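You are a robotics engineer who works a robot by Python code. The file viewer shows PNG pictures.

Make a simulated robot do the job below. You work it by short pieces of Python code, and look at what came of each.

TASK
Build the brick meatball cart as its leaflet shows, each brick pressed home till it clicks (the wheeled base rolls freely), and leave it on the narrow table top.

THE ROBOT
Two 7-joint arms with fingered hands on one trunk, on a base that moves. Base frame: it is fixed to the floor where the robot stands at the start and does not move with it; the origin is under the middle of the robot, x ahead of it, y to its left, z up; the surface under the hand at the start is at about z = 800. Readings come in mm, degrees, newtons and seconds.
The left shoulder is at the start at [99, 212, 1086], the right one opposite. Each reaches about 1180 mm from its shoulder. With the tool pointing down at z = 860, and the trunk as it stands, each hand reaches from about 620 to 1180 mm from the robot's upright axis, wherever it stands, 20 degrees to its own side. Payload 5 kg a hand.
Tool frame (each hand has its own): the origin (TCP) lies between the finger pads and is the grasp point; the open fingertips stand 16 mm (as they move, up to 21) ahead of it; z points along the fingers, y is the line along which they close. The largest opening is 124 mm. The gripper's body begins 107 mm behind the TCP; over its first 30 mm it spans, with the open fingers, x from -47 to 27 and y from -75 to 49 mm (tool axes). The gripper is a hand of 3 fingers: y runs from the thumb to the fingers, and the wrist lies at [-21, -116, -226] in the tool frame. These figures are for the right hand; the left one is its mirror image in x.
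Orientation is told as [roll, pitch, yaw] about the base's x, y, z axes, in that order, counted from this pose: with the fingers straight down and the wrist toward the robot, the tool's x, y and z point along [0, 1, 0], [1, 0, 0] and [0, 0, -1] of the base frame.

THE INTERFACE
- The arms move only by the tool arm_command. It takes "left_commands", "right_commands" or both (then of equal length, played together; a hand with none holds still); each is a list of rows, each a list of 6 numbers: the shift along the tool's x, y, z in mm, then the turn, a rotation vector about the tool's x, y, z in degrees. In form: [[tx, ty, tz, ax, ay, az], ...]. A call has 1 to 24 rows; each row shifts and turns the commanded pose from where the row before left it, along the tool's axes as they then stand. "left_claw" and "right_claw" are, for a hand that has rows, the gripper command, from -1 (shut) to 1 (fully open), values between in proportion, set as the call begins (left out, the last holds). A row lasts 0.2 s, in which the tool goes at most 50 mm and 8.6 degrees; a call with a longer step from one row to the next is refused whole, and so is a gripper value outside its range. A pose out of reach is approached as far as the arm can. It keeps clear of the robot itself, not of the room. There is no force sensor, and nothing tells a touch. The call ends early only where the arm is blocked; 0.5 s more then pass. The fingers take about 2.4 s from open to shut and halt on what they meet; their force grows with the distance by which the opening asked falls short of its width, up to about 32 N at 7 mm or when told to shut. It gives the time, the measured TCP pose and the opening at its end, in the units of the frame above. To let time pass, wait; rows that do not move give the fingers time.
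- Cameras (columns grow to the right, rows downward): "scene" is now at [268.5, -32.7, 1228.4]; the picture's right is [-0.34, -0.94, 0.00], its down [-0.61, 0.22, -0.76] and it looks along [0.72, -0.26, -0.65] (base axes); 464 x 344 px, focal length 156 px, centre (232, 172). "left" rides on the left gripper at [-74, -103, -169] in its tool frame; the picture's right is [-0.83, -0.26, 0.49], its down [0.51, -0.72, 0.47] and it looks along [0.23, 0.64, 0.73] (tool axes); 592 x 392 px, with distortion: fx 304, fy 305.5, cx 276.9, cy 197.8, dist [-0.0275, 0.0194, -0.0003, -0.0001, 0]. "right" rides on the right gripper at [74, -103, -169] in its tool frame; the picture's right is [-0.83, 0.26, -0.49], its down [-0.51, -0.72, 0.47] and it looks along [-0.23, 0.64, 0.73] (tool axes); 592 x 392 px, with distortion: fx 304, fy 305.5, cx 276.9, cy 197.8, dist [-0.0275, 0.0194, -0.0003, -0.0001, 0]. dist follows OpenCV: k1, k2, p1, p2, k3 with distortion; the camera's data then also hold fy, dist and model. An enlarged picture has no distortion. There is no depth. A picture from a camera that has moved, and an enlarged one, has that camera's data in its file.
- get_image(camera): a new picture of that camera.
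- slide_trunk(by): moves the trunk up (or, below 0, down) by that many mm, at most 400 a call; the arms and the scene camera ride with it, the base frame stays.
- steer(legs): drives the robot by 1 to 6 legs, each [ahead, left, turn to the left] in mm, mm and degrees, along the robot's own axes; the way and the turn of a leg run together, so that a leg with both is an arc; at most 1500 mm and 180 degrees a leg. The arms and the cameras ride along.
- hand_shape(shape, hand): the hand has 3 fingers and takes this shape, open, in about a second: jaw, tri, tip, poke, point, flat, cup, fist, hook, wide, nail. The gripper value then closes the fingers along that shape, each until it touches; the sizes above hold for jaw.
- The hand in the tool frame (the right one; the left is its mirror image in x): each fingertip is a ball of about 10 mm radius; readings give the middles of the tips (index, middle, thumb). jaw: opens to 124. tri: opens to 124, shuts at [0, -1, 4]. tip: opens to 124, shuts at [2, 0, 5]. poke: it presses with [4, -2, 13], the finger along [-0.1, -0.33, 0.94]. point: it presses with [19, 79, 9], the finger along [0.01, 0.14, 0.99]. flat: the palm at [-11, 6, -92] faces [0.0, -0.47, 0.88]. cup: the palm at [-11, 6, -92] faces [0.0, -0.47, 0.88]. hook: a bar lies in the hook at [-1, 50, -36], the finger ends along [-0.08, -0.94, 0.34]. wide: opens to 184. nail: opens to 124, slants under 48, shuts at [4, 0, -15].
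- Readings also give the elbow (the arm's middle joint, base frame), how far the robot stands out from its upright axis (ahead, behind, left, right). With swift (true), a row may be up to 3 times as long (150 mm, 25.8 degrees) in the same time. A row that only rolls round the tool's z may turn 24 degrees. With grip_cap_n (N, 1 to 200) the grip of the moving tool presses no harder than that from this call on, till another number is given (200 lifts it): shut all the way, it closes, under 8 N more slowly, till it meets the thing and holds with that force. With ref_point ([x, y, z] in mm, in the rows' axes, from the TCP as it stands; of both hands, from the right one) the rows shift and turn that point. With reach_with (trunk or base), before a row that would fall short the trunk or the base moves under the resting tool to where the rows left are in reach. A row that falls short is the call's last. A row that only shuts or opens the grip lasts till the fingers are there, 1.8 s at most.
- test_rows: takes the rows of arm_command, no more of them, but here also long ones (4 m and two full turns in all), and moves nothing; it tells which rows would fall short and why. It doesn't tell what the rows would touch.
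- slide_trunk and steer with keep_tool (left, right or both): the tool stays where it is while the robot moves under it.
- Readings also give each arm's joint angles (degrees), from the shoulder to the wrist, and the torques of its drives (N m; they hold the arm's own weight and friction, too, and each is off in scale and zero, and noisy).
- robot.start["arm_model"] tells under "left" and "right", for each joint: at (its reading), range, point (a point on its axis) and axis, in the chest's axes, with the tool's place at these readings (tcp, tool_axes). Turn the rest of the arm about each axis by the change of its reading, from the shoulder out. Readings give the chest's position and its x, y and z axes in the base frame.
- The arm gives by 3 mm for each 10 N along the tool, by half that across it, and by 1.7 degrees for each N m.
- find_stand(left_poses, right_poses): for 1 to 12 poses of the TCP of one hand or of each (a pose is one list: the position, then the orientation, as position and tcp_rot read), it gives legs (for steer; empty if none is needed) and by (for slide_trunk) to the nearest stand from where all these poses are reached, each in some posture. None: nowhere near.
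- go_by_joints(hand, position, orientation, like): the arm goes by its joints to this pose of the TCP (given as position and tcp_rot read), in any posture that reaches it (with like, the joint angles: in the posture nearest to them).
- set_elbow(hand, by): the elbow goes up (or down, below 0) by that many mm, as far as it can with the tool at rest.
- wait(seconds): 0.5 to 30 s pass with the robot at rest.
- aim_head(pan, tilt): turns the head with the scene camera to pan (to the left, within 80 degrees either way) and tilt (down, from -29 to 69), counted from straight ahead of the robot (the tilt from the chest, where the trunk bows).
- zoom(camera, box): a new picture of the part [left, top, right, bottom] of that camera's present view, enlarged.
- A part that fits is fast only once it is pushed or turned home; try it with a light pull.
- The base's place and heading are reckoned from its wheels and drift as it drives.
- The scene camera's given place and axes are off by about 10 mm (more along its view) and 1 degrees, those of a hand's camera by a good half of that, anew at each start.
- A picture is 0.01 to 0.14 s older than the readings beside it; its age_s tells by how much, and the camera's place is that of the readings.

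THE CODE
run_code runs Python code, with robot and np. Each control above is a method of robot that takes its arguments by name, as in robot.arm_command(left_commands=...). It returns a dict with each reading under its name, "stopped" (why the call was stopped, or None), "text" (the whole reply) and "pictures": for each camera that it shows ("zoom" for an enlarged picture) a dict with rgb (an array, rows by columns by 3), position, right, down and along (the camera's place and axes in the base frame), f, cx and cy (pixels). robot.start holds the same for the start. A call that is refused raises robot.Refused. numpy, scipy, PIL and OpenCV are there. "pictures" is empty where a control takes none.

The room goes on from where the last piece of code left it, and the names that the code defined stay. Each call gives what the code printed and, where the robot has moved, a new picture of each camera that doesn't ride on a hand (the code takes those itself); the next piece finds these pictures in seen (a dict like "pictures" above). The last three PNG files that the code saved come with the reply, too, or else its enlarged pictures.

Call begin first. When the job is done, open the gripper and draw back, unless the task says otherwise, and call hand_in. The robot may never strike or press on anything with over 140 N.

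Request:
begin()

```text
The code runs in /workdir/runs/start0.
t: 0.0
left_position: [710.5, 110.3, 1057.4]
left_tcp_rot: [0.0, 0.0, 0.0]
left_opening: 123.6
left_shape: jaw
left_fingertips: [[-8.8, 70.8, 3.3], [15.6, 72.2, 4.6], [-0.4, -71.9, 2.2]]
left_joint angles: [110.5, 34.1, -43.3, 117.6, 54.9, -115.2, 57.5]
left_joint torques: [38.96, 0.37, 17.1, 1.19, -0.98, 0.75, 0.26]
left_elbow: [501.2, 456.3, 1003.6]
right_position: [639.0, -533.6, 1100.5]
right_tcp_rot: [0.0, 0.0, -0.1]
right_opening: 123.7
right_shape: jaw
right_fingertips: [[9.0, 71.1, 4.2], [-16.6, 71.6, 5.6], [0.1, -71.4, 2.5]]
right_joint angles: [41.1, 99.2, 18.1, 108.6, 93.0, -74.1, 22.2]
right_joint torques: [15.84, 32.87, 18.57, -4.34, -0.53, 1.11, 0.33]
right_elbow: [125.9, -681.4, 1176.3]
trunk travel left (down, up): [-275.0, 288.0]
robot x, y, heading: [-0.1, 3.7, 0.3]
stands out: [806.0, 297.0, 552.0, 764.0]
chest position: [83.0, 0.3, 1097.6]
chest axes: [[0.8074, 0.0, -0.59], [0.0, 1.0, 0.0], [0.59, 0.0, 0.8074]]
head pan, tilt: [-19.8, 40.3]
at 0 s; pictures: scene
```

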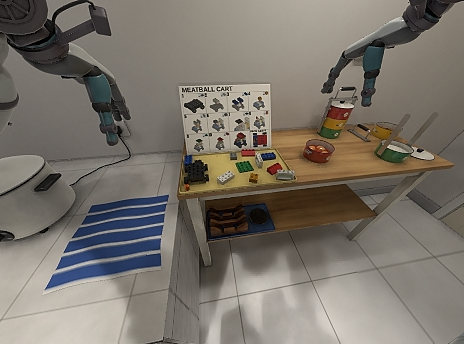

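```python
from PIL import Image
import json
print({k:v for k,v in robot.start.items() if k not in ('pictures','text')})
z=robot.zoom(camera='scene', box=[170,75,290,165])
print(z['text'])
Image.fromarray(z['pictures']['zoom']['rgb']).save('a.png')
z=robot.zoom(camera='scene', box=[170,135,310,205])
Image.fromarray(z['pictures']['zoom']['rgb']).save('b.png')
```

```text
{'stopped': None, 't': 0.0, 'left_position': [710.5, 110.3, 1057.4], 'left_tcp_rot': [0.0, 0.0, 0.0], 'left_opening': 123.6, 'left_shape': 'jaw', 'left_fingertips': [[-8.8, 70.8, 3.3], [15.6, 72.2, 4.6], [-0.4, -71.9, 2.2]], 'left_joint angles': [110.5, 34.1, -43.3, 117.6, 54.9, -115.2, 57.5], 'left_joint torques': [38.96, 0.37, 17.1, 1.19, -0.98, 0.75, 0.26], 'left_elbow': [501.2, 456.3, 1003.6], 'right_position': [639.0, -533.6, 1100.5], 'right_tcp_rot': [0.0, 0.0, -0.1], 'right_opening': 123.7, 'right_shape': 'jaw', 'right_fingertips': [[9.0, 71.1, 4.2], [-16.6, 71.6, 5.6], [0.1, -71.4, 2.5]], 'right_joint angles': [41.1, 99.2, 18.1, 108.6, 93.0, -74.1, 22.2], 'right_joint torques': [15.84, 32.87, 18.57, -4.34, -0.53, 1.11, 0.33], 'right_elbow': [125.9, -681.4, 1176.3], 'trunk travel left (down, up)': [-275.0, 288.0], 'robot x, y, heading': [-0.1, 3.7, 0.3], 'stands out': [806.0, 297.0, 552.0, 764.0], 'chest position': [83.0, 0.3, 1097.6], 'chest axes': [[0.8074, 0.0, -0.59], [0.0, 1.0, 0.0], [0.59, 0.0, 0.8074]], 'head pan, tilt': [-19.8, 40.3], 'arm_model': {'left': {'at': [110.51, 34.08, -43.31, 117.56, 54.88, -115.17, 57.46], 'range': [[-66.0, 170.0], [-23.0, 147.0], [-147.0, 147.0], [2.0, 144.0], [-164.0, 164.0], [-115.0, 115.0], [-172.0, 172.0]], 'point': [[20.0, 127.9, 0.0], [20.0, 211.7, 0.0], [131.3, 292.1, 41.7], [394.9, 459.4, 168.2], [383.8, 359.9, 274.2], [303.9, 130.8, 451.2], [356.5, 130.8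, 435.3]], 'axis': [[0.0, -1.0, 0.0], [-0.3505, 0.0, 0.9366], [-0.7758, -0.5603, -0.2903], [0.6222, -0.6027, -0.4996], [0.2659, 0.7629, -0.5892], [-0.2442, -0.538, -0.8068], [-0.9571, 0.0, 0.2897]], 'slides': [False, False, False, False, False, False, False], 'tcp': [530.4, 109.5, 337.4], 'tool_axes': [[0.0, 1.0, 0.0], [0.8074, 0.0001, 0.59], [0.59, 0.0, -0.8074]]}, 'right': {'at': [41.08, 99.19, 18.14, 108.63, 92.96, -74.06, 22.22], 'range': [[-66.0, 170.0], [-23.0, 147.0], [-147.0, 147.0], [2.0, 144.0], [-164.0, 164.0], [-115.0, 115.0], [-172.0, 172.0]], 'point': [[20.0, -128.0, 0.0], [20.0, -211.7, 0.0], [4.9, -353.4, 17.3], [-11.7, -682.2, 88.3], [64.2, -664.0, 211.5], [220.6, -555.2, 443.5], [273.2, -555.2, 427.6]], 'axis': [[0.0, -1.0, 0.0], [-0.7538, 0.0, -0.6572], [-0.1049, -0.9872, 0.1204], [-0.8512, 0.1518, 0.5024], [0.5208, 0.3625, 0.7729], [0.1087, -0.9262, 0.3611], [0.9572, -0.0005, -0.2895]], 'slides': [False, False, False, False, False, False, False], 'tcp': [447.2, -533.9, 329.9], 'tool_axes': [[0.0008, 1.0, 0.0009], [0.8072, -0.0012, 0.5902], [0.5902, 0.0003, -0.8072]]}}}
3.82 times; it has an f, cx and cy of its own
at 0 s; pictures: a.png, b.png
```

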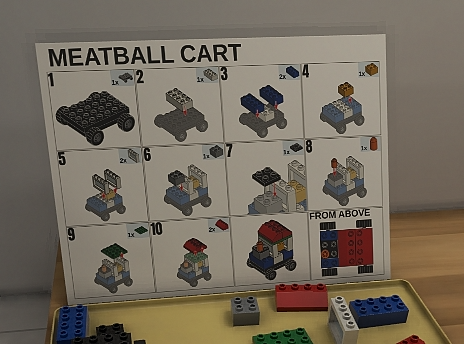

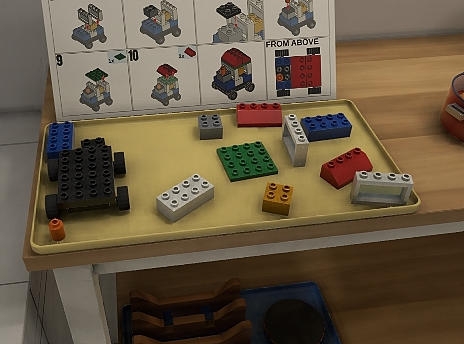

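```python
def save(p,name,scale=1):
    im=Image.fromarray(p['rgb'] if isinstance(p,dict) else p)
    if scale!=1: im=im.resize((int(im.width*scale),int(im.height*scale)),Image.LANCZOS)
    im.save(name)
L=robot.get_image(camera='left'); R=robot.get_image(camera='right')
print(L['text']); print({k:v for k,v in L['pictures']['left'].items() if k!='rgb'})
save(L['pictures']['left'],'a.png'); save(R['pictures']['right'],'b.png')
print({k:v for k,v in seen['scene'].items() if k!='rgb'} if 'seen' in globals() and 'scene' in seen else None)
S=robot.get_image(camera='scene'); save(S['pictures']['scene'],'c.png',2)
print({k:v for k,v in S['pictures']['scene'].items() if k!='rgb'})
```

```text
taken
{'position': array([ 605.8,   35. , 1226. ]), 'right': array([-0.2622, -0.8297, -0.4929]), 'down': array([-0.7212,  0.5078, -0.4711]), 'along': array([ 0.6412,  0.2318, -0.7316]), 'f': 304.0, 'cx': 276.9, 'cy': 197.8, 'fy': 305.5, 'dist': array([-0.0275,  0.0194, -0.0003, -0.0001,  0.    ]), 'model': 'radial', 'age_s': 0.039}
{'position': array([ 268.5,  -32.7, 1228.4]), 'right': array([-0.3394, -0.9406,  0.    ]), 'down': array([-0.6079,  0.2193, -0.7631]), 'along': array([ 0.7178, -0.259 , -0.6462]), 'f': 155.9, 'cx': 232.0, 'cy': 172.0, 'age_s': 0.027}
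{'position': array([ 268.5,  -32.7, 1228.4]), 'right': array([-0.3394, -0.9406,  0.    ]), 'down': array([-0.6079,  0.2193, -0.7631]), 'along': array([ 0.7178, -0.259 , -0.6462]), 'f': 155.9, 'cx': 232.0, 'cy': 172.0, 'age_s': 0.027}
at 0 s; pictures: a.png, b.png, c.png
```

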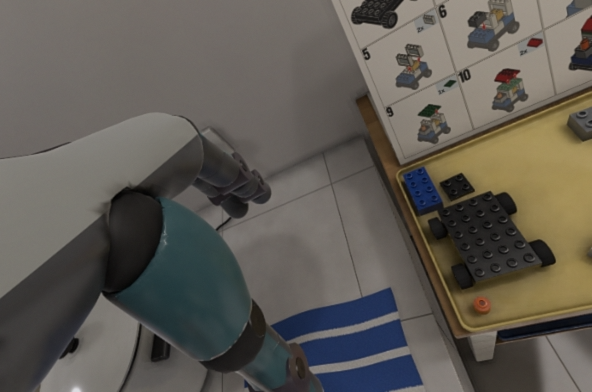

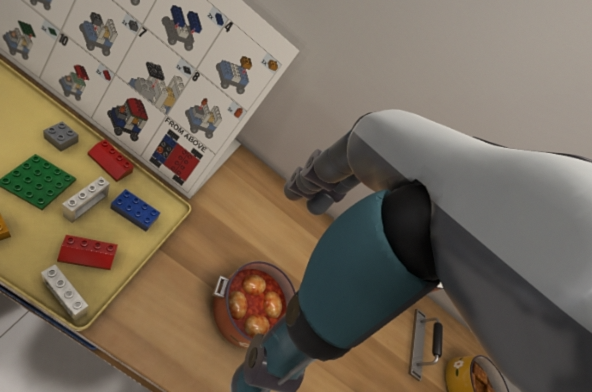

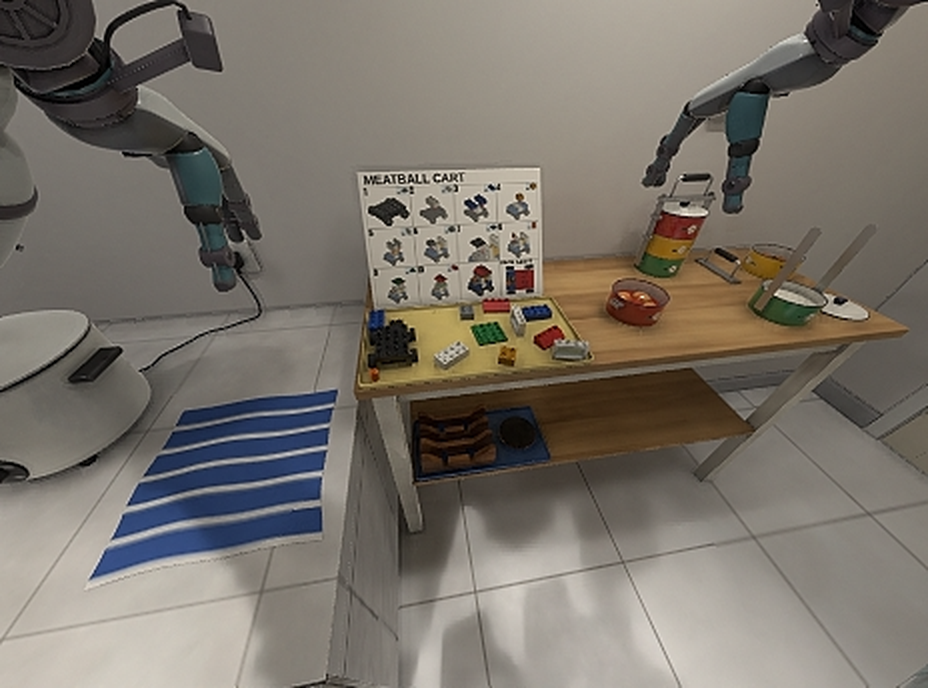

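```python
import cv2
from scipy.spatial.transform import Rotation as Rot
R0=np.array([[0,1,0],[1,0,0],[0,0,-1.]]).T
def rpy2R(rpy): return Rot.from_euler('xyz',rpy,degrees=True).as_matrix()@R0
def R2rpy(R): return Rot.from_matrix(R@R0.T).as_euler('xyz',degrees=True)
def zoom(cam,box):
    return robot.zoom(camera=cam,box=[float(b) for b in box])['pictures']['zoom']
def grab(cam): return robot.get_image(camera=cam)['pictures'][cam]
def ray(p,u,v):
    if 'dist' in p and p['dist'] is not None and np.any(p['dist']):
        K=np.array([[p['f'],0,p['cx']],[0,p.get('fy',p['f']),p['cy']],[0,0,1.]])
        x,y=cv2.undistortPoints(np.array([[[u,v]]],float),K,np.array(p['dist'],float))[0,0]
    else:
        x=(u-p['cx'])/p['f']; y=(v-p['cy'])/p.get('fy',p['f'])
    d=np.array(p['along'])+x*np.array(p['right'])+y*np.array(p['down'])
    return np.array(p['position'],float), d/np.linalg.norm(d)
def onz(p,u,v,z):
    o,d=ray(p,u,v); return o+d*(z-o[2])/d[2]
def proj(p,X):
    X=np.atleast_2d(np.array(X,float))-np.array(p['position'])
    c=np.stack([X@p['right'],X@p['down'],X@p['along']],1)
    x=c[:,0]/c[:,2]; y=c[:,1]/c[:,2]
    if 'dist' in p and p['dist'] is not None:
        k1,k2,p1,p2,k3=p['dist']; r2=x*x+y*y; g=1+k1*r2+k2*r2**2+k3*r2**3
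        x,y=x*g+2*p1*x*y+p2*(r2+2*x*x), y*g+p1*(r2+2*y*y)+2*p2*x*y
    return np.stack([p['f']*x+p['cx'],p.get('fy',p['f'])*y+p['cy']],1)
def tri(obs):
    A=np.zeros((3,3));b=np.zeros(3)
    rs=[ray(*o) for o in obs]
    for o,d in rs:
        M=np.eye(3)-np.outer(d,d);A+=M;b+=M@o
    X=np.linalg.solve(A,b)
    return X,[round(float(np.linalg.norm(np.cross(X-o,d))),2) for o,d in rs]
np.set_printoptions(precision=2,suppress=True,linewidth=150)
L0=L['pictures']['left'];R0p=R['pictures']['right'];S0=S['pictures']['scene']
print(tri([(L0,482,303),(S0,187.5,187)]))
print(tri([(R0p,61,131),(S0,233.5,154.5)]))
print(tri([(R0p,299,51),(S0,270.5,83.5)]))
print(tri([(R0p,193,197),(S0,271.5,149)]))
print(tri([(L0,401,165),(S0,186,155)]))
z=zoom('right',[0,0,300,200]); print({k:v for k,v in z.items() if k!='rgb'}, z['rgb'].shape); save(z,'a.png',2)
```

```text
(array([671.71, -15.02, 844.22]), [1.4, 1.4])
(array([ 818.24, -241.94,  829.15]), [5.23, 5.23])
(array([ 974.79, -479.33, 1071.05]), [3.96, 3.96])
(array([ 848.71, -459.67,  798.28]), [0.98, 0.98])
(array([869.51, -35.84, 845.51]), [0.55, 0.55])
{'position': array([ 536. , -459.4, 1269.4]), 'right': array([ 0.26, -0.83,  0.49]), 'down': array([-0.72, -0.51, -0.47]), 'along': array([ 0.64, -0.23, -0.73]), 'f': 594.2, 'cx': 546.3, 'cy': 388.0, 'age_s': 0.039} (393, 592, 3)
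at 0 s; pictures: a.png
```

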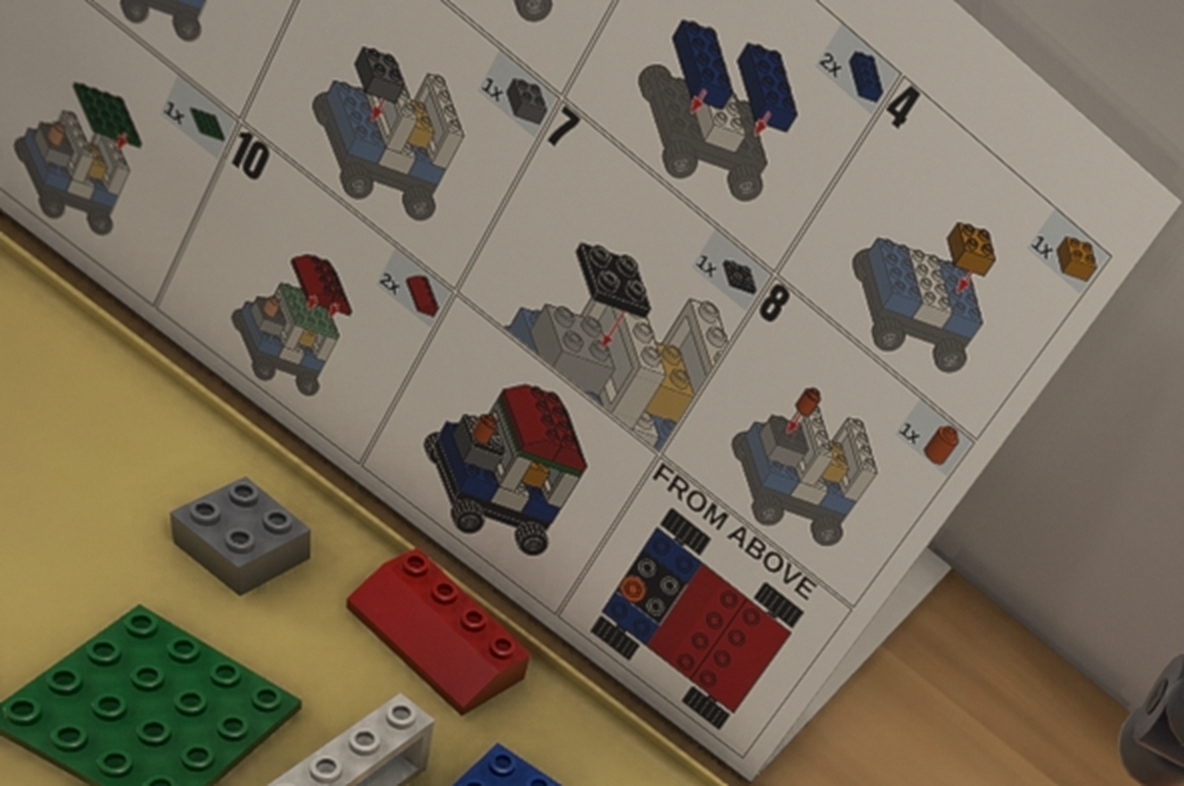

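```python
ST={'r':robot.start}
def upd(r):
    ST['r']=r
    if r.get('stopped'): print('STOPPED:',r['stopped'])
    return r
def pose(h,r=None):
    r=r or ST['r']
    return np.array(r[h+'_position'],float), rpy2R(r[h+'_tcp_rot'])
def mkrows(p0,Ra,p1,Rb,step=30,ang=7,n=None):
    rv=Rot.from_matrix(Ra.T@Rb).as_rotvec()
    d=np.array(p1,float)-p0
    if n is None: n=int(max(1,np.ceil(np.linalg.norm(d)/step),np.ceil(np.degrees(np.linalg.norm(rv))/ang)))
    rows=[];Rc=Ra.copy()
    for i in range(n):
        rows.append(list(map(float,np.r_[Rc.T@d/n,np.degrees(rv)/n])))
        Rc=Rc@Rot.from_rotvec(rv/n).as_matrix()
    return rows
def send(h,rows,claw=None,**kw):
    r=None
    for i in range(0,len(rows),24):
        a={h+'_commands':rows[i:i+24]}
        if claw is not None: a[h+'_claw']=float(claw)
        r=upd(robot.arm_command(**a,**kw))
        if r.get('stopped'): break
    return r
def test(h,pos,R):
    p0,Ra=pose(h)
    rows=mkrows(p0,Ra,pos,R,n=8)
    return robot.test_rows(**{h+'_commands':rows})['text']
def move(h,pos=None,R=None,step=30,ang=7,claw=None,**kw):
    p0,Ra=pose(h)
    if pos is None: pos=p0
    if R is None: R=Ra
    R=np.array(R,float)
    if R.shape==(3,): R=rpy2R(R)
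    return send(h,mkrows(p0,Ra,pos,R,step,ang),claw,**kw)
def show(h=None):
    r=ST['r']
    for hh in ([h] if h else ['left','right']):
        print(hh,r[hh+'_position'],r[hh+'_tcp_rot'],'open',r[hh+'_opening'],'J',r[hh+'_joint angles'],'T',r[hh+'_joint torques'],'elb',r[hh+'_elbow'])
print(test('right',[720,-450,1130],rpy2R([0,-25,0])))
print(test('right',[720,-450,1130],rpy2R([25,-25,0])))
```

```text
every row is in reach
right fingertips at the last pose, as now bent (base frame): [[786.0, -441.0, 1156.0], [787.0, -466.0, 1156.0], [655.0, -450.0, 1098.0]]
every row is in reach
right fingertips at the last pose, as now bent (base frame): [[784.0, -440.0, 1160.0], [790.0, -462.0, 1150.0], [655.0, -449.0, 1098.0]]
at 0 s; pictures: scene
```

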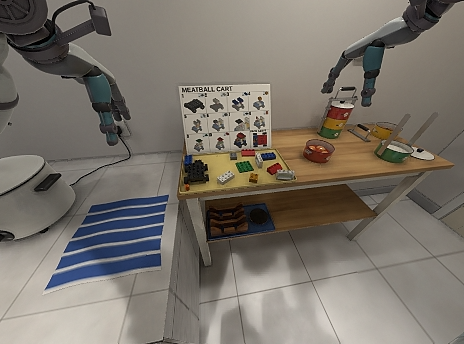

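```python
CAM={'right':dict(p=np.array([74,-103,-169.]),r=np.array([-0.83,0.26,-0.49]),d=np.array([-0.51,-0.72,0.47]),a=np.array([-0.23,0.64,0.73]))}
for h,pp in (('right',R0p),('left',L0)):
    P,Rm=pose(h,robot.start)
    CAM[h]=dict(p=Rm.T@(pp['position']-P),r=Rm.T@pp['right'],d=Rm.T@pp['down'],a=Rm.T@pp['along'])
print(CAM)
def vcam(h,P,Rm):
    c=CAM[h];return dict(position=np.array(P)+Rm@c['p'],right=Rm@c['r'],down=Rm@c['d'],along=Rm@c['a'],f=304.,fy=305.5,cx=276.9,cy=197.8,dist=np.array([-0.0275,0.0194,-0.0003,-0.0001,0]))
leaf=np.array([[860,-35,805],[850,-465,805],[975,-475,1070],[985,-45,1070]])
for P,rpy in (([700,-520,1020],[0,-35,0]),([700,-520,1050],[0,-30,-10]),([720,-480,1050],[0,-35,-15])):
    v=vcam('right',P,rpy2R(rpy));print(v['position'],proj(v,leaf).round().tolist(),test('right',P,rpy2R(rpy))[:60])
```

```text
{'right': {'p': array([  74.02, -103.13, -168.9 ]), 'r': array([-0.83,  0.26, -0.49]), 'd': array([-0.51, -0.72,  0.47]), 'a': array([-0.23,  0.64,  0.73])}, 'left': {'p': array([ -75.3, -104.7, -168.6]), 'r': array([-0.83, -0.26,  0.49]), 'd': array([ 0.51, -0.72,  0.47]), 'a': array([0.23, 0.64, 0.73])}}
[ 518.64 -445.98 1099.2 ] [[-330.0, 104.0], [144.0, 308.0], [261.0, 124.0], [-58.0, -92.0]] every row is in reach
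right fingertips at the last pose, as 
[ 541.73 -416.93 1144.71] [[-774.0, 97.0], [122.0, 304.0], [230.0, 111.0], [-296.0, -231.0]] every row is in reach
right fingertips at the last pose, as 
[ 563.98 -361.56 1129.2 ] [[-1790.0, 185.0], [130.0, 343.0], [234.0, 134.0], [-416.0, -266.0]] every row is in reach
right fingertips at the last pose, as
at 0 s; pictures: scene
```

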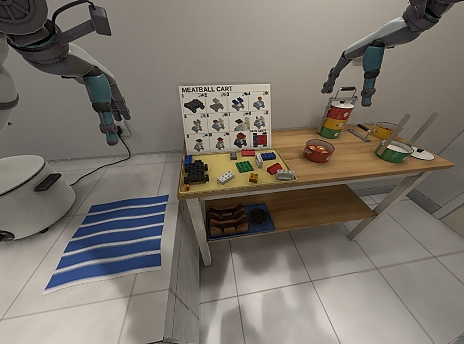

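```python
print(L['left_position'],L['left_tcp_rot'],R['right_position'],R['right_tcp_rot'])
for P,rpy in (([700,-400,1060],[0,-30,10]),([700,-400,1060],[0,-25,15]),([700,-350,1060],[0,-25,5])):
    v=vcam('right',P,rpy2R(rpy));print(v['position'],proj(v,leaf).round().tolist(),test('right',P,rpy2R(rpy))[:60])
move('right',[700,-400,1060],[0,-25,15]); show('right')
p=grab('right'); save(p,'a.png',2)
```

```text
Traceback (most recent call last):
  File "code6", line 2, in <module>
    print(L['left_position'],L['left_tcp_rot'],R['right_position'],R['right_tcp_rot'])
          ~^^^^^^^^^^^^^^^^^
KeyError: 'left_position'
at 0 s; pictures: none, as the robot has not moved
```

```python
for P,rpy in (([700,-400,1060],[0,-30,10]),([700,-400,1060],[0,-25,15]),([700,-350,1060],[0,-25,5])):
    v=vcam('right',P,rpy2R(rpy));print(v['position'],proj(v,leaf).round().tolist(),test('right',P,rpy2R(rpy))[:60])
move('right',[700,-400,1060],[0,-25,15]); show('right')
p=grab('right'); save(p,'a.png',2)
```

```text
[ 516.02 -357.28 1154.71] [[-27.0, 187.0], [232.0, 361.0], [346.0, 196.0], [112.0, 30.0]] every row is in reach
right fingertips at the last pose, as 
[ 521.61 -371.17 1169.49] [[21.0, 171.0], [244.0, 351.0], [368.0, 196.0], [146.0, 25.0]] every row is in reach
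right fingertips at the last pose, as 
[ 529.33 -290.63 1169.49] [[-7.0, 193.0], [259.0, 351.0], [368.0, 193.0], [123.0, 18.0]] every row is in reach
right fingertips at the last pose, as 
right [699.5, -398.9, 1062.6] [-0.3, -24.7, 15.0] open 123.7 J [34.4, 94.9, 16.6, 122.8, 75.9, -42.5, 29.4] T [16.67, 29.41, 18.84, -3.25, -0.41, 1.18, 0.36] elb [134.7, -689.6, 1137.7]
at 2 s; pictures: scene, a.png
```

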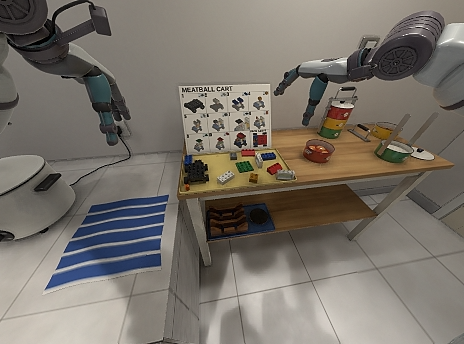

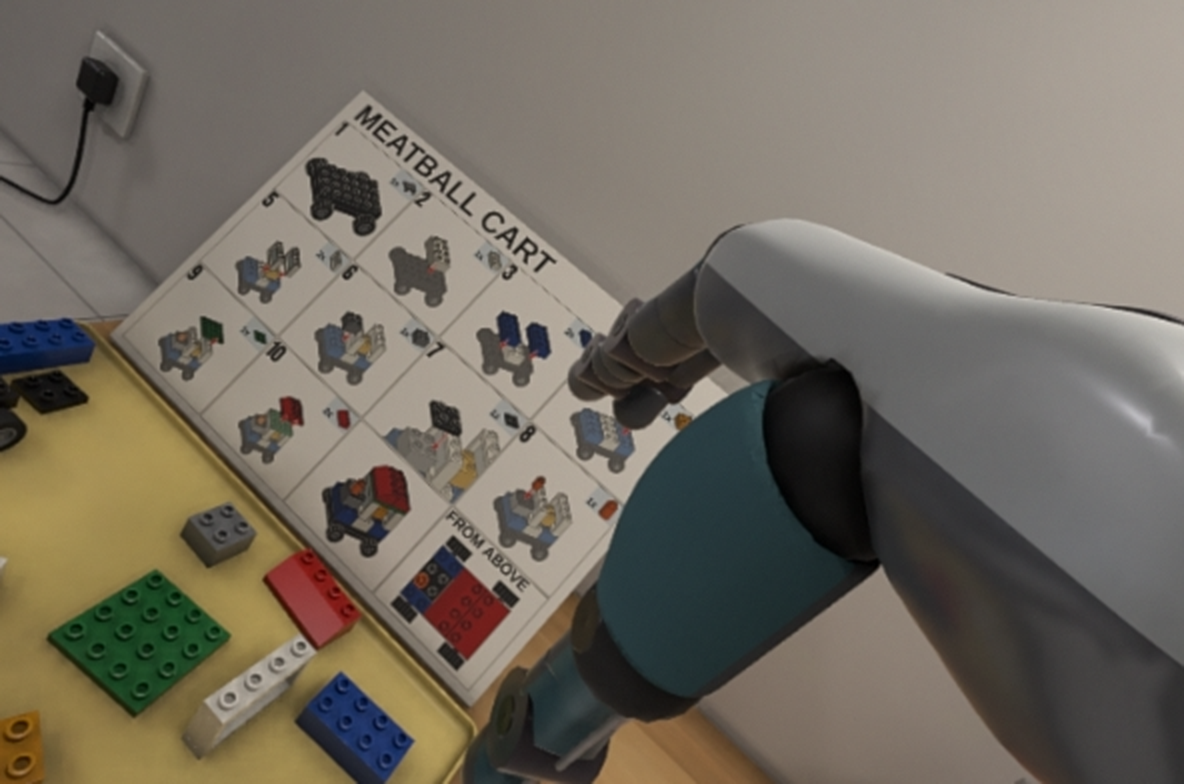

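```python
R1=p
TL,_=tri([(R1,181.5,45.5),(S0,179,85.5)]);print(TL,_)
BL,_=tri([(R1,55,167),(S0,186,155.5),(L0,401,165)]);print(BL,_)
BR,_=tri([(R1,236,352),(S0,271.5,149),(R0p,193,197)]);print(BR,_)
TR=TL+BR-BL
def rectify(cam,pic,O,U,V,W,H,**k):
    # plane patch O + s U + t V  -> WxH image, via zoom
    c=proj(pic,[O,O+U,O+V,O+U+V]); l,t=c.min(0)-2; r,b=c.max(0)+2
    Wd,Hd=pic['rgb'].shape[1],pic['rgb'].shape[0]
    z=zoom(cam,[max(0,l),max(0,t),min(Wd,r),min(Hd,b)])
    return warp(z,O,U,V,W,H)
def warp(z,O,U,V,W,H):
    s,t=np.meshgrid((np.arange(W)+.5)/W,(np.arange(H)+.5)/H)
    X=O+s.reshape(-1,1)*U+t.reshape(-1,1)*V
    uv=proj(z,X).astype(np.float32).reshape(H,W,2)
    return cv2.remap(z['rgb'],uv[...,0],uv[...,1],cv2.INTER_CUBIC)
def panel(i,j,S=560):
    U=(BR-BL);V=(BL-TL)
    O=TL+U*(0.02+j*0.24)+V*(0.11+i*0.29)
    return rectify('right',grab('right'),O,U*0.26,V*0.31,S,int(S*0.9))
def bright(a,g=0.7,k=1.25): return np.clip(255*((a/255.)*k)**g,0,255).astype(np.uint8)
ims=[[panel(i,j) for j in range(4)] for i in range(3)]
save(bright(np.vstack([np.hstack(ims[0][:2]),np.hstack([ims[0][2],ims[1][0]])])),'a.png')
save(bright(np.vstack([np.hstack(ims[1][1:3]),np.hstack([ims[1][3],ims[2][0]])])),'b.png')
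save(bright(np.vstack([np.hstack(ims[2][1:3]),np.hstack([ims[2][3],ims[0][3]])])),'c.png')
```

```text
[1052.64  -73.87 1069.5 ] [9.47, 9.47]
[904.91 -42.56 808.25] [7.38, 12.19, 8.09]
[ 847.79 -460.    797.58] [2.39, 2.17, 0.35]
at 2 s; pictures: a.png, b.png, c.png
```

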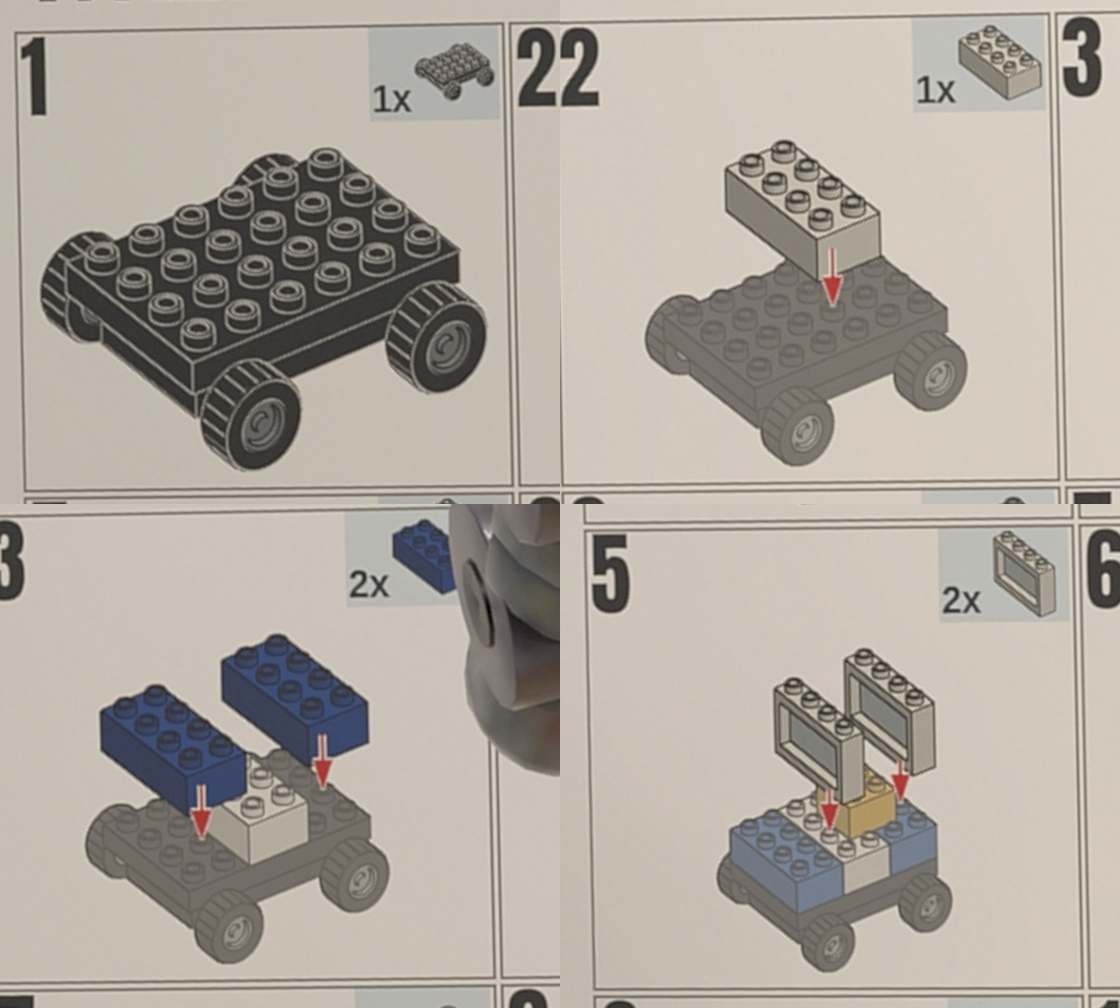

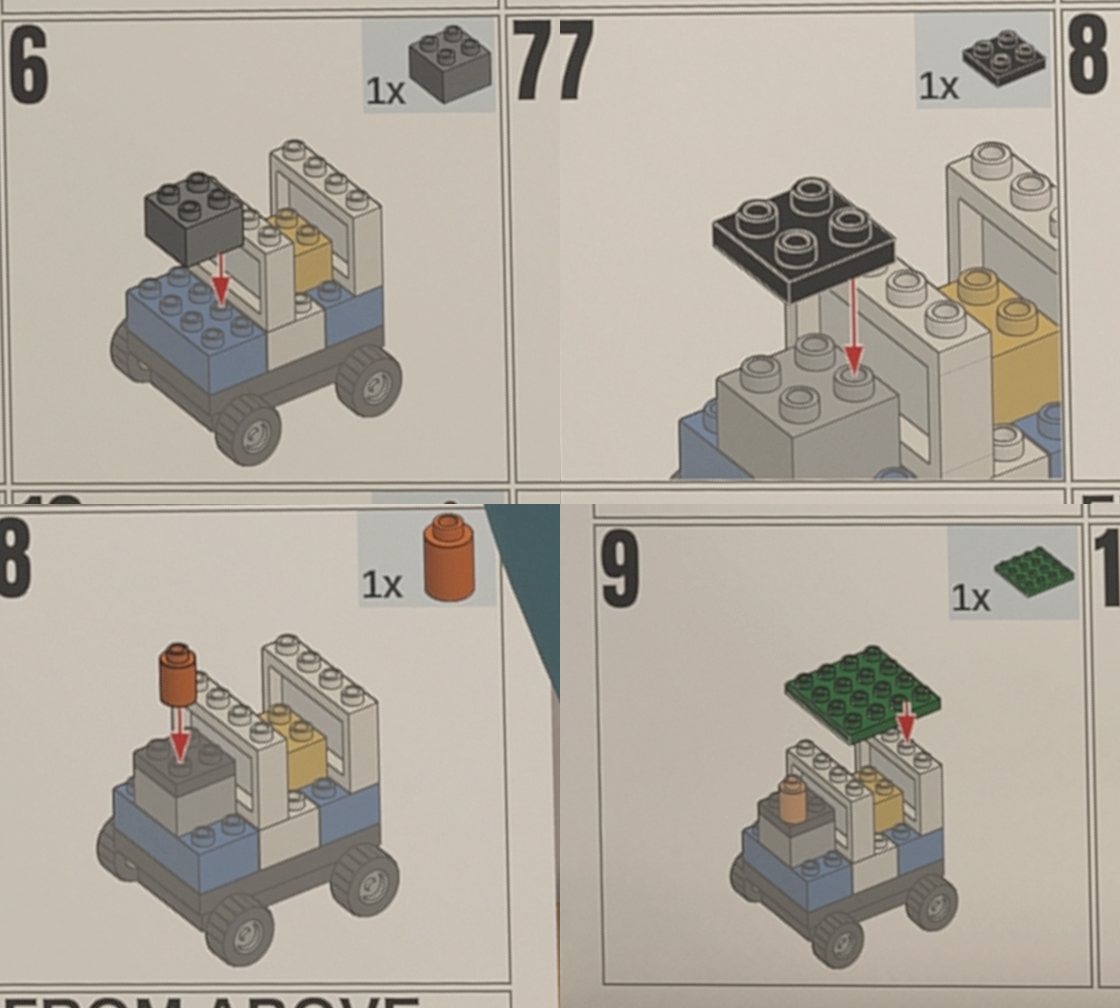

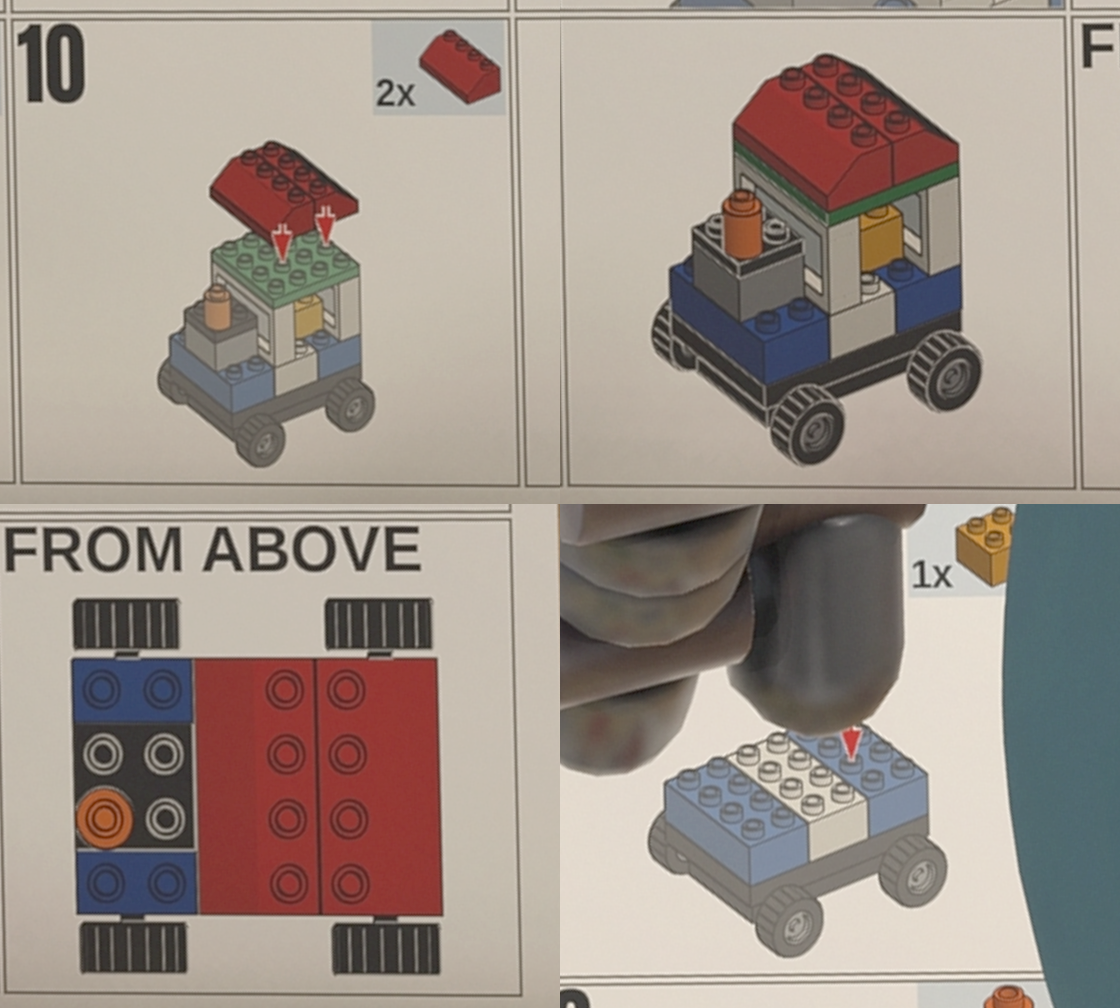

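```python
VIEWS=[]
def snap(h,name=None,scale=2):
    p=grab(h); P,Rm=pose(h); p['P']=P;p['R']=Rm;p['h']=h
    if name: save(p,name,scale)
    return p
print(test('right',[700,-400,1000],rpy2R([0,15,0]))[:80])
move('right',[700,-400,1000],[0,15,0]); show('right')
V1=snap('right','a.png')
move('right',[700,-250,1000],[0,15,0]); show('right')
V2=snap('right','b.png')
```

```text
every row is in reach
right fingertips at the last pose, as now bent (base frame
right [700.4, -401.1, 996.5] [0.4, 14.9, 0.1] open 123.7 J [12.0, 125.1, 22.5, 106.6, 107.9, -56.7, 32.0] T [25.23, 22.88, 17.19, -7.77, -0.24, 0.69, 0.31] elb [247.4, -596.6, 1335.6]
right [699.4, -248.3, 1002.3] [0.0, 14.8, 0.1] open 123.7 J [5.0, 135.7, 33.6, 112.4, 106.1, -55.4, 50.1] T [28.6, 12.57, 15.83, -9.28, -0.42, 0.59, 0.19] elb [308.7, -532.5, 1373.1]
at 5 s; pictures: scene, a.png, b.png
```

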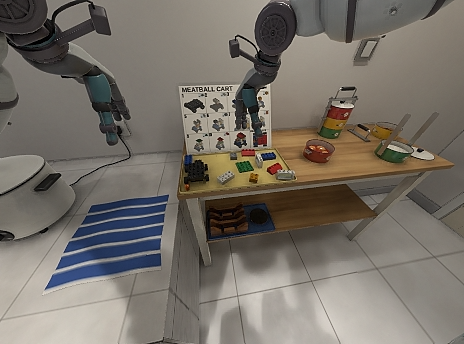

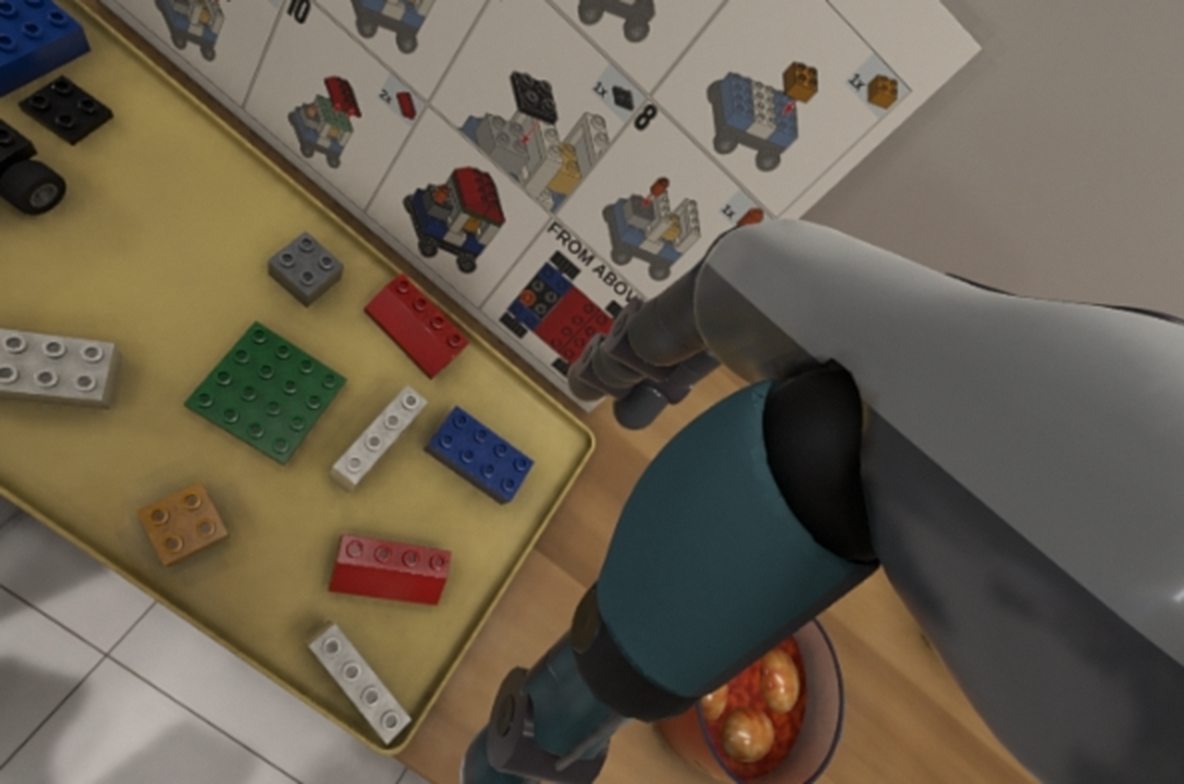

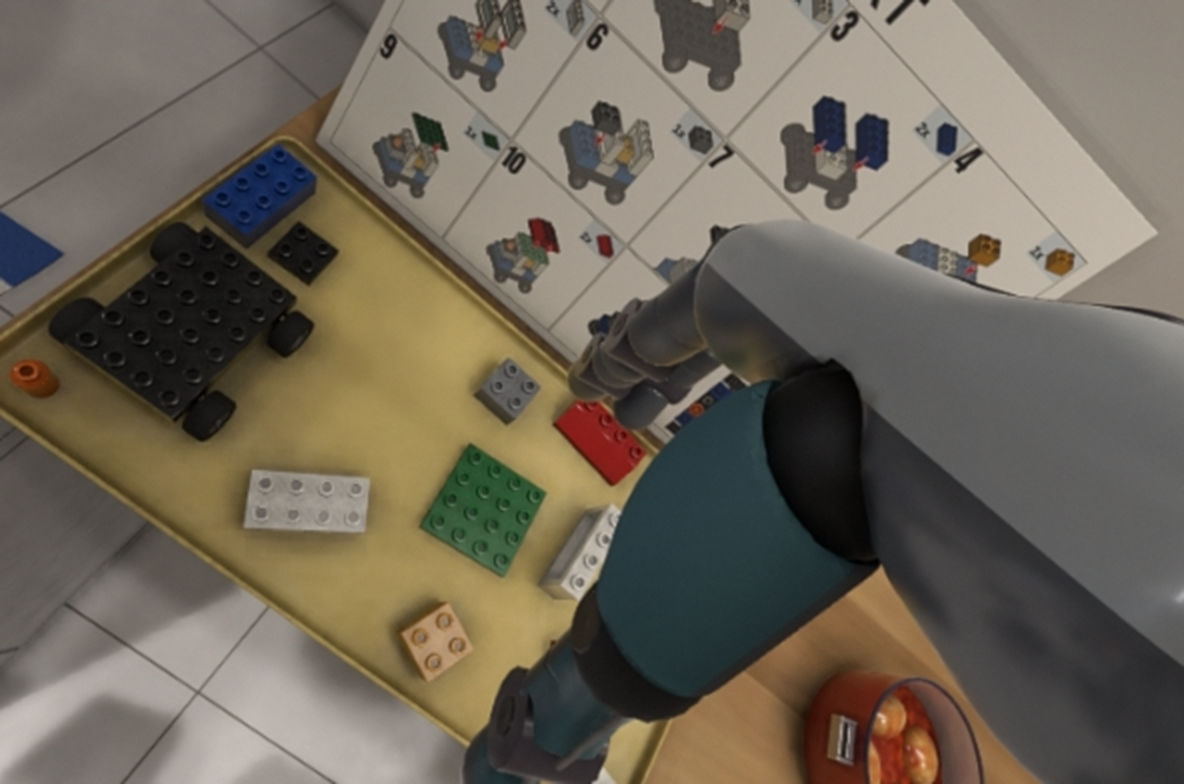

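```python
pts={'green c1':((258,320),(471,443)),'green c2':((347,380),(547,493)),'green c3':((284,463),(503,576)),'green c4':((185,402),(420,527)),
'yel s1':((192,500),(444,620)),'yel s2':((160,516),(420,637)),'yel s3':((174,543),(433,662)),'grey s1':((306,244),(510,371)),'grey s2':((286,267),(495,391)),
'leafTR':((982,47),(1158,233)),'blk c':((62,74),(301,221)),'white s':((90,352),(356,491))}
X={}
for k,(a,b) in pts.items():
    X[k],e=tri([(V1,a[0]/2-.25,a[1]/2-.25),(V2,b[0]/2-.25,b[1]/2-.25)]);print(k,X[k],e)
print(np.linalg.norm(X['green c1']-X['green c2']),np.linalg.norm(X['green c3']-X['green c2']))
def ortho(p,x0,x1,y0,y1,z,s=2.5,grid=50):
    W=int((y1-y0)*s);H=int((x1-x0)*s)
    im=warp(p,np.array([x1,y1,z],float),np.array([0,y0-y1,0.]),np.array([x0-x1,0,0.]),W,H).copy()
    im=bright(im)
    if grid:
        for x in range(int(np.ceil(x0/grid)*grid),int(x1),grid):
            v=int((x1-x)*s);cv2.line(im,(0,v),(12,v),(0,255,255),1);cv2.putText(im,str(x),(14,v+4),0,0.4,(0,255,255),1)
            for y in range(int(np.ceil(y0/grid)*grid),int(y1),grid):
                cv2.drawMarker(im,(int((y1-y)*s),v),(0,255,255),cv2.MARKER_CROSS,5,1)
        for y in range(int(np.ceil(y0/grid)*grid),int(y1),grid):
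            u=int((y1-y)*s);cv2.line(im,(u,0),(u,12),(0,255,255),1);cv2.putText(im,str(y),(u-14,25),0,0.4,(0,255,255),1)
    return im
save(ortho(V2,580,960,-480,40,805,2.2),'a.png');save(ortho(V1,560,960,-720,-120,805,2),'b.png')
save(ortho(S0,500,1150,-1400,300,800,0.7,100),'c.png')
```

```text
green c1 [ 770.92 -239.02  808.01] [0.12, 0.12]
green c2 [ 766.4  -301.83  807.67] [0.4, 0.4]
green c3 [ 704.1  -297.28  806.27] [0.25, 0.25]
green c4 [ 707.65 -234.6   807.8 ] [0.41, 0.41]
yel s1 [ 663.65 -270.03  822.15] [0.57, 0.57]
yel s2 [ 650.09 -261.68  821.17] [0.44, 0.44]
yel s3 [ 641.37 -274.8   821.48] [0.25, 0.25]
grey s1 [ 824.2  -237.83  822.95] [0.21, 0.21]
grey s2 [ 806.78 -235.64  818.42] [0.65, 0.65]
leafTR [ 984.59 -482.41 1063.56] [0.61, 0.61]
blk c [841.07 -72.82 814.07] [0.46, 0.46]
white s [ 704.7  -189.09  828.74] [0.15, 0.15]
62.96802984843243 62.484403457405676
at 5 s; pictures: a.png, b.png, c.png
```

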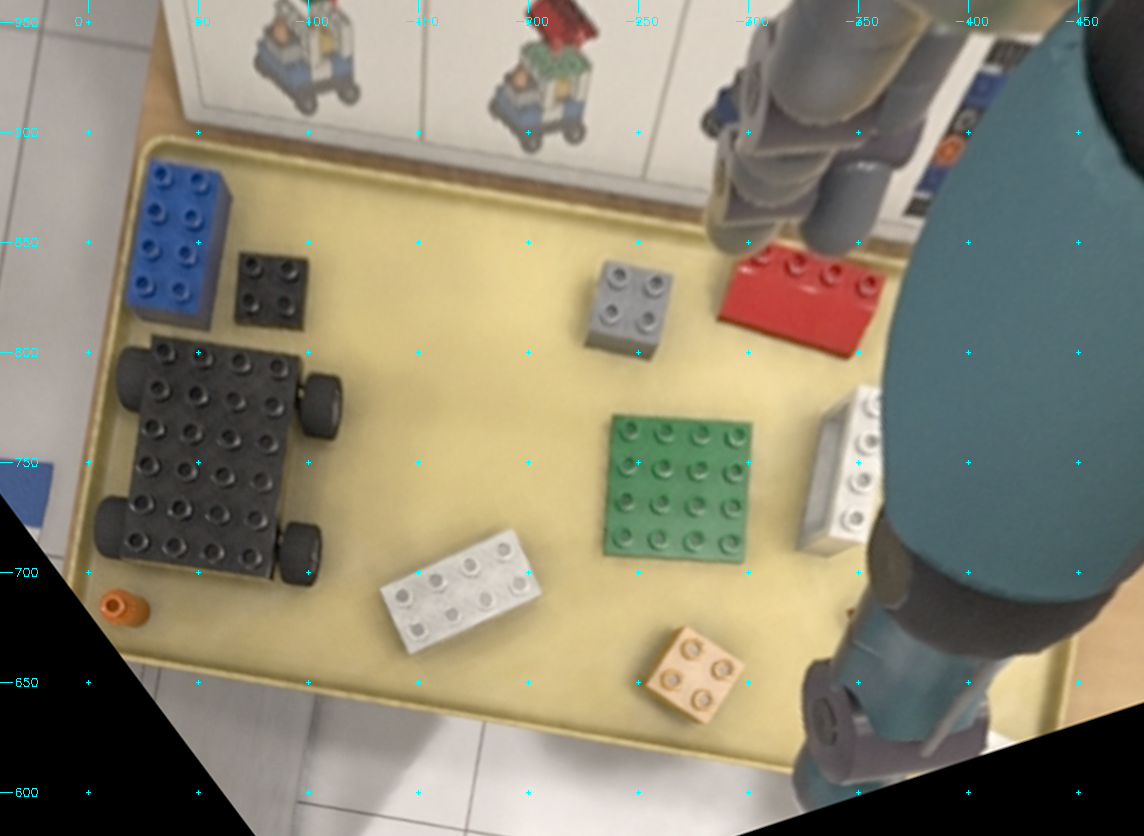

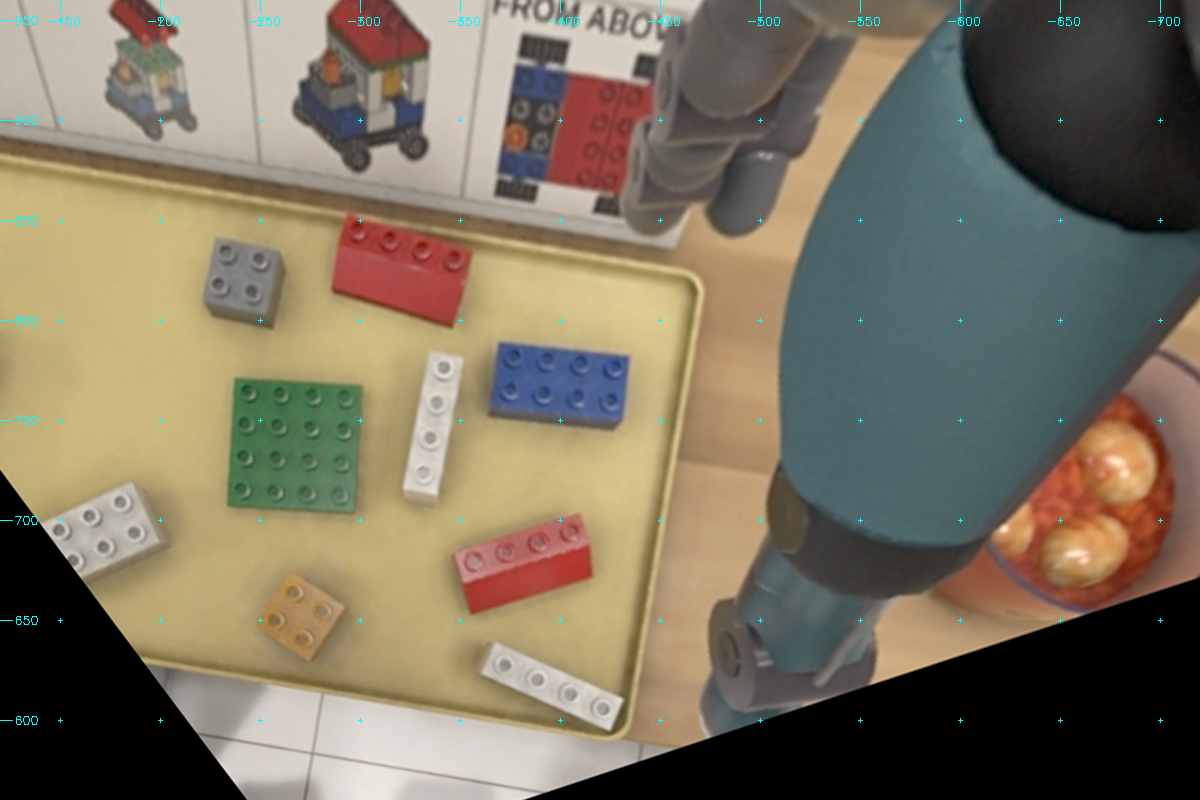

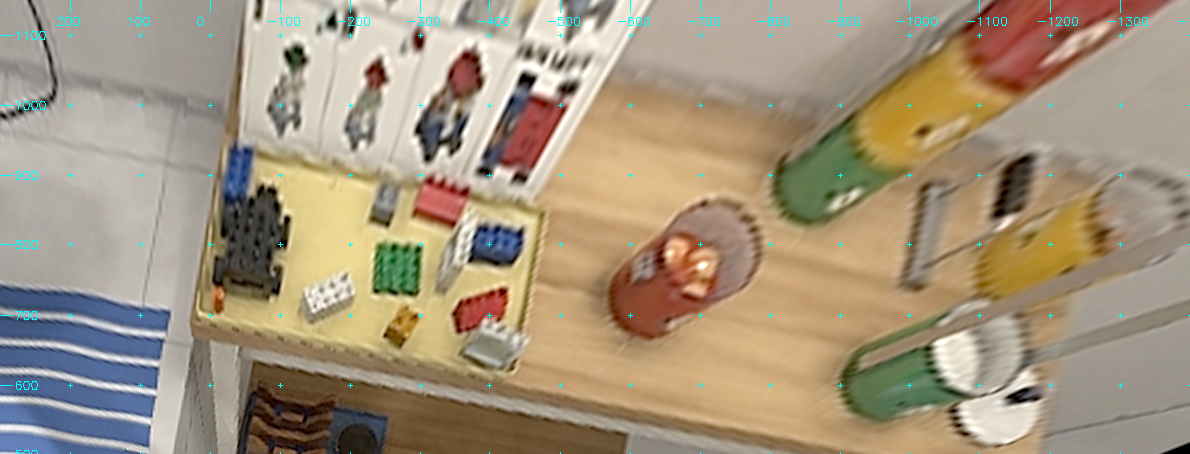

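```python
def zoomat(h,X,half=50,pic=None):
    pic=pic or grab(h)
    u,v=proj(pic,X)[0]; Hd,Wd=pic['rgb'].shape[:2]
    hw=half; hh=half*Hd/Wd
    u=np.clip(u,hw,Wd-hw);v=np.clip(v,hh,Hd-hh)
    z=zoom(h,[u-hw,v-hh,u+hw,v+hh])
    if h!='scene':
        P,Rm=pose(h); z['P']=P;z['R']=Rm
    z['h']=h
    return z
z1=zoomat('right',[748,-62,820],90); save(bright(z1['rgb']),'a.png',2); print({k:v for k,v in z1.items() if k!='rgb'})
z2=zoomat('right',[690,-170,815],50); save(bright(z2['rgb']),'b.png',2); print({k:v for k,v in z2.items() if k!='rgb'})
print(V2['position'],V2['right'],V2['down'],V2['along'])
save(bright(np.asarray(V1['rgb'][10:100,330:470])),'c.png',6)
```

```text
{'position': array([ 642. , -175.3, 1191.9]), 'right': array([ 0.38, -0.83,  0.41]), 'down': array([-0.82, -0.51, -0.27]), 'along': array([ 0.43, -0.23, -0.87]), 'f': 986.5, 'cx': 888.1, 'cy': 320.6, 'age_s': 0.025, 'P': array([ 699.4, -248.3, 1002.3]), 'R': array([[-0.  ,  0.97, -0.26],
       [ 1.  ,  0.  , -0.  ],
       [ 0.  , -0.26, -0.97]]), 'h': 'right'}
{'position': array([ 642. , -175.3, 1191.9]), 'right': array([ 0.38, -0.83,  0.41]), 'down': array([-0.82, -0.51, -0.27]), 'along': array([ 0.43, -0.23, -0.87]), 'f': 1776.2, 'cx': 1014.8, 'cy': -112.0, 'age_s': 0.025, 'P': array([ 699.4, -248.3, 1002.3]), 'R': array([[-0.  ,  0.97, -0.26],
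       [ 1.  ,  0.  , -0.  ],
       [ 0.  , -0.26, -0.97]]), 'h': 'right'}
[ 642.  -175.3 1191.9] [ 0.38 -0.83  0.41] [-0.82 -0.51 -0.27] [ 0.43 -0.23 -0.87]
at 5 s; pictures: a.png, b.png, c.png
```

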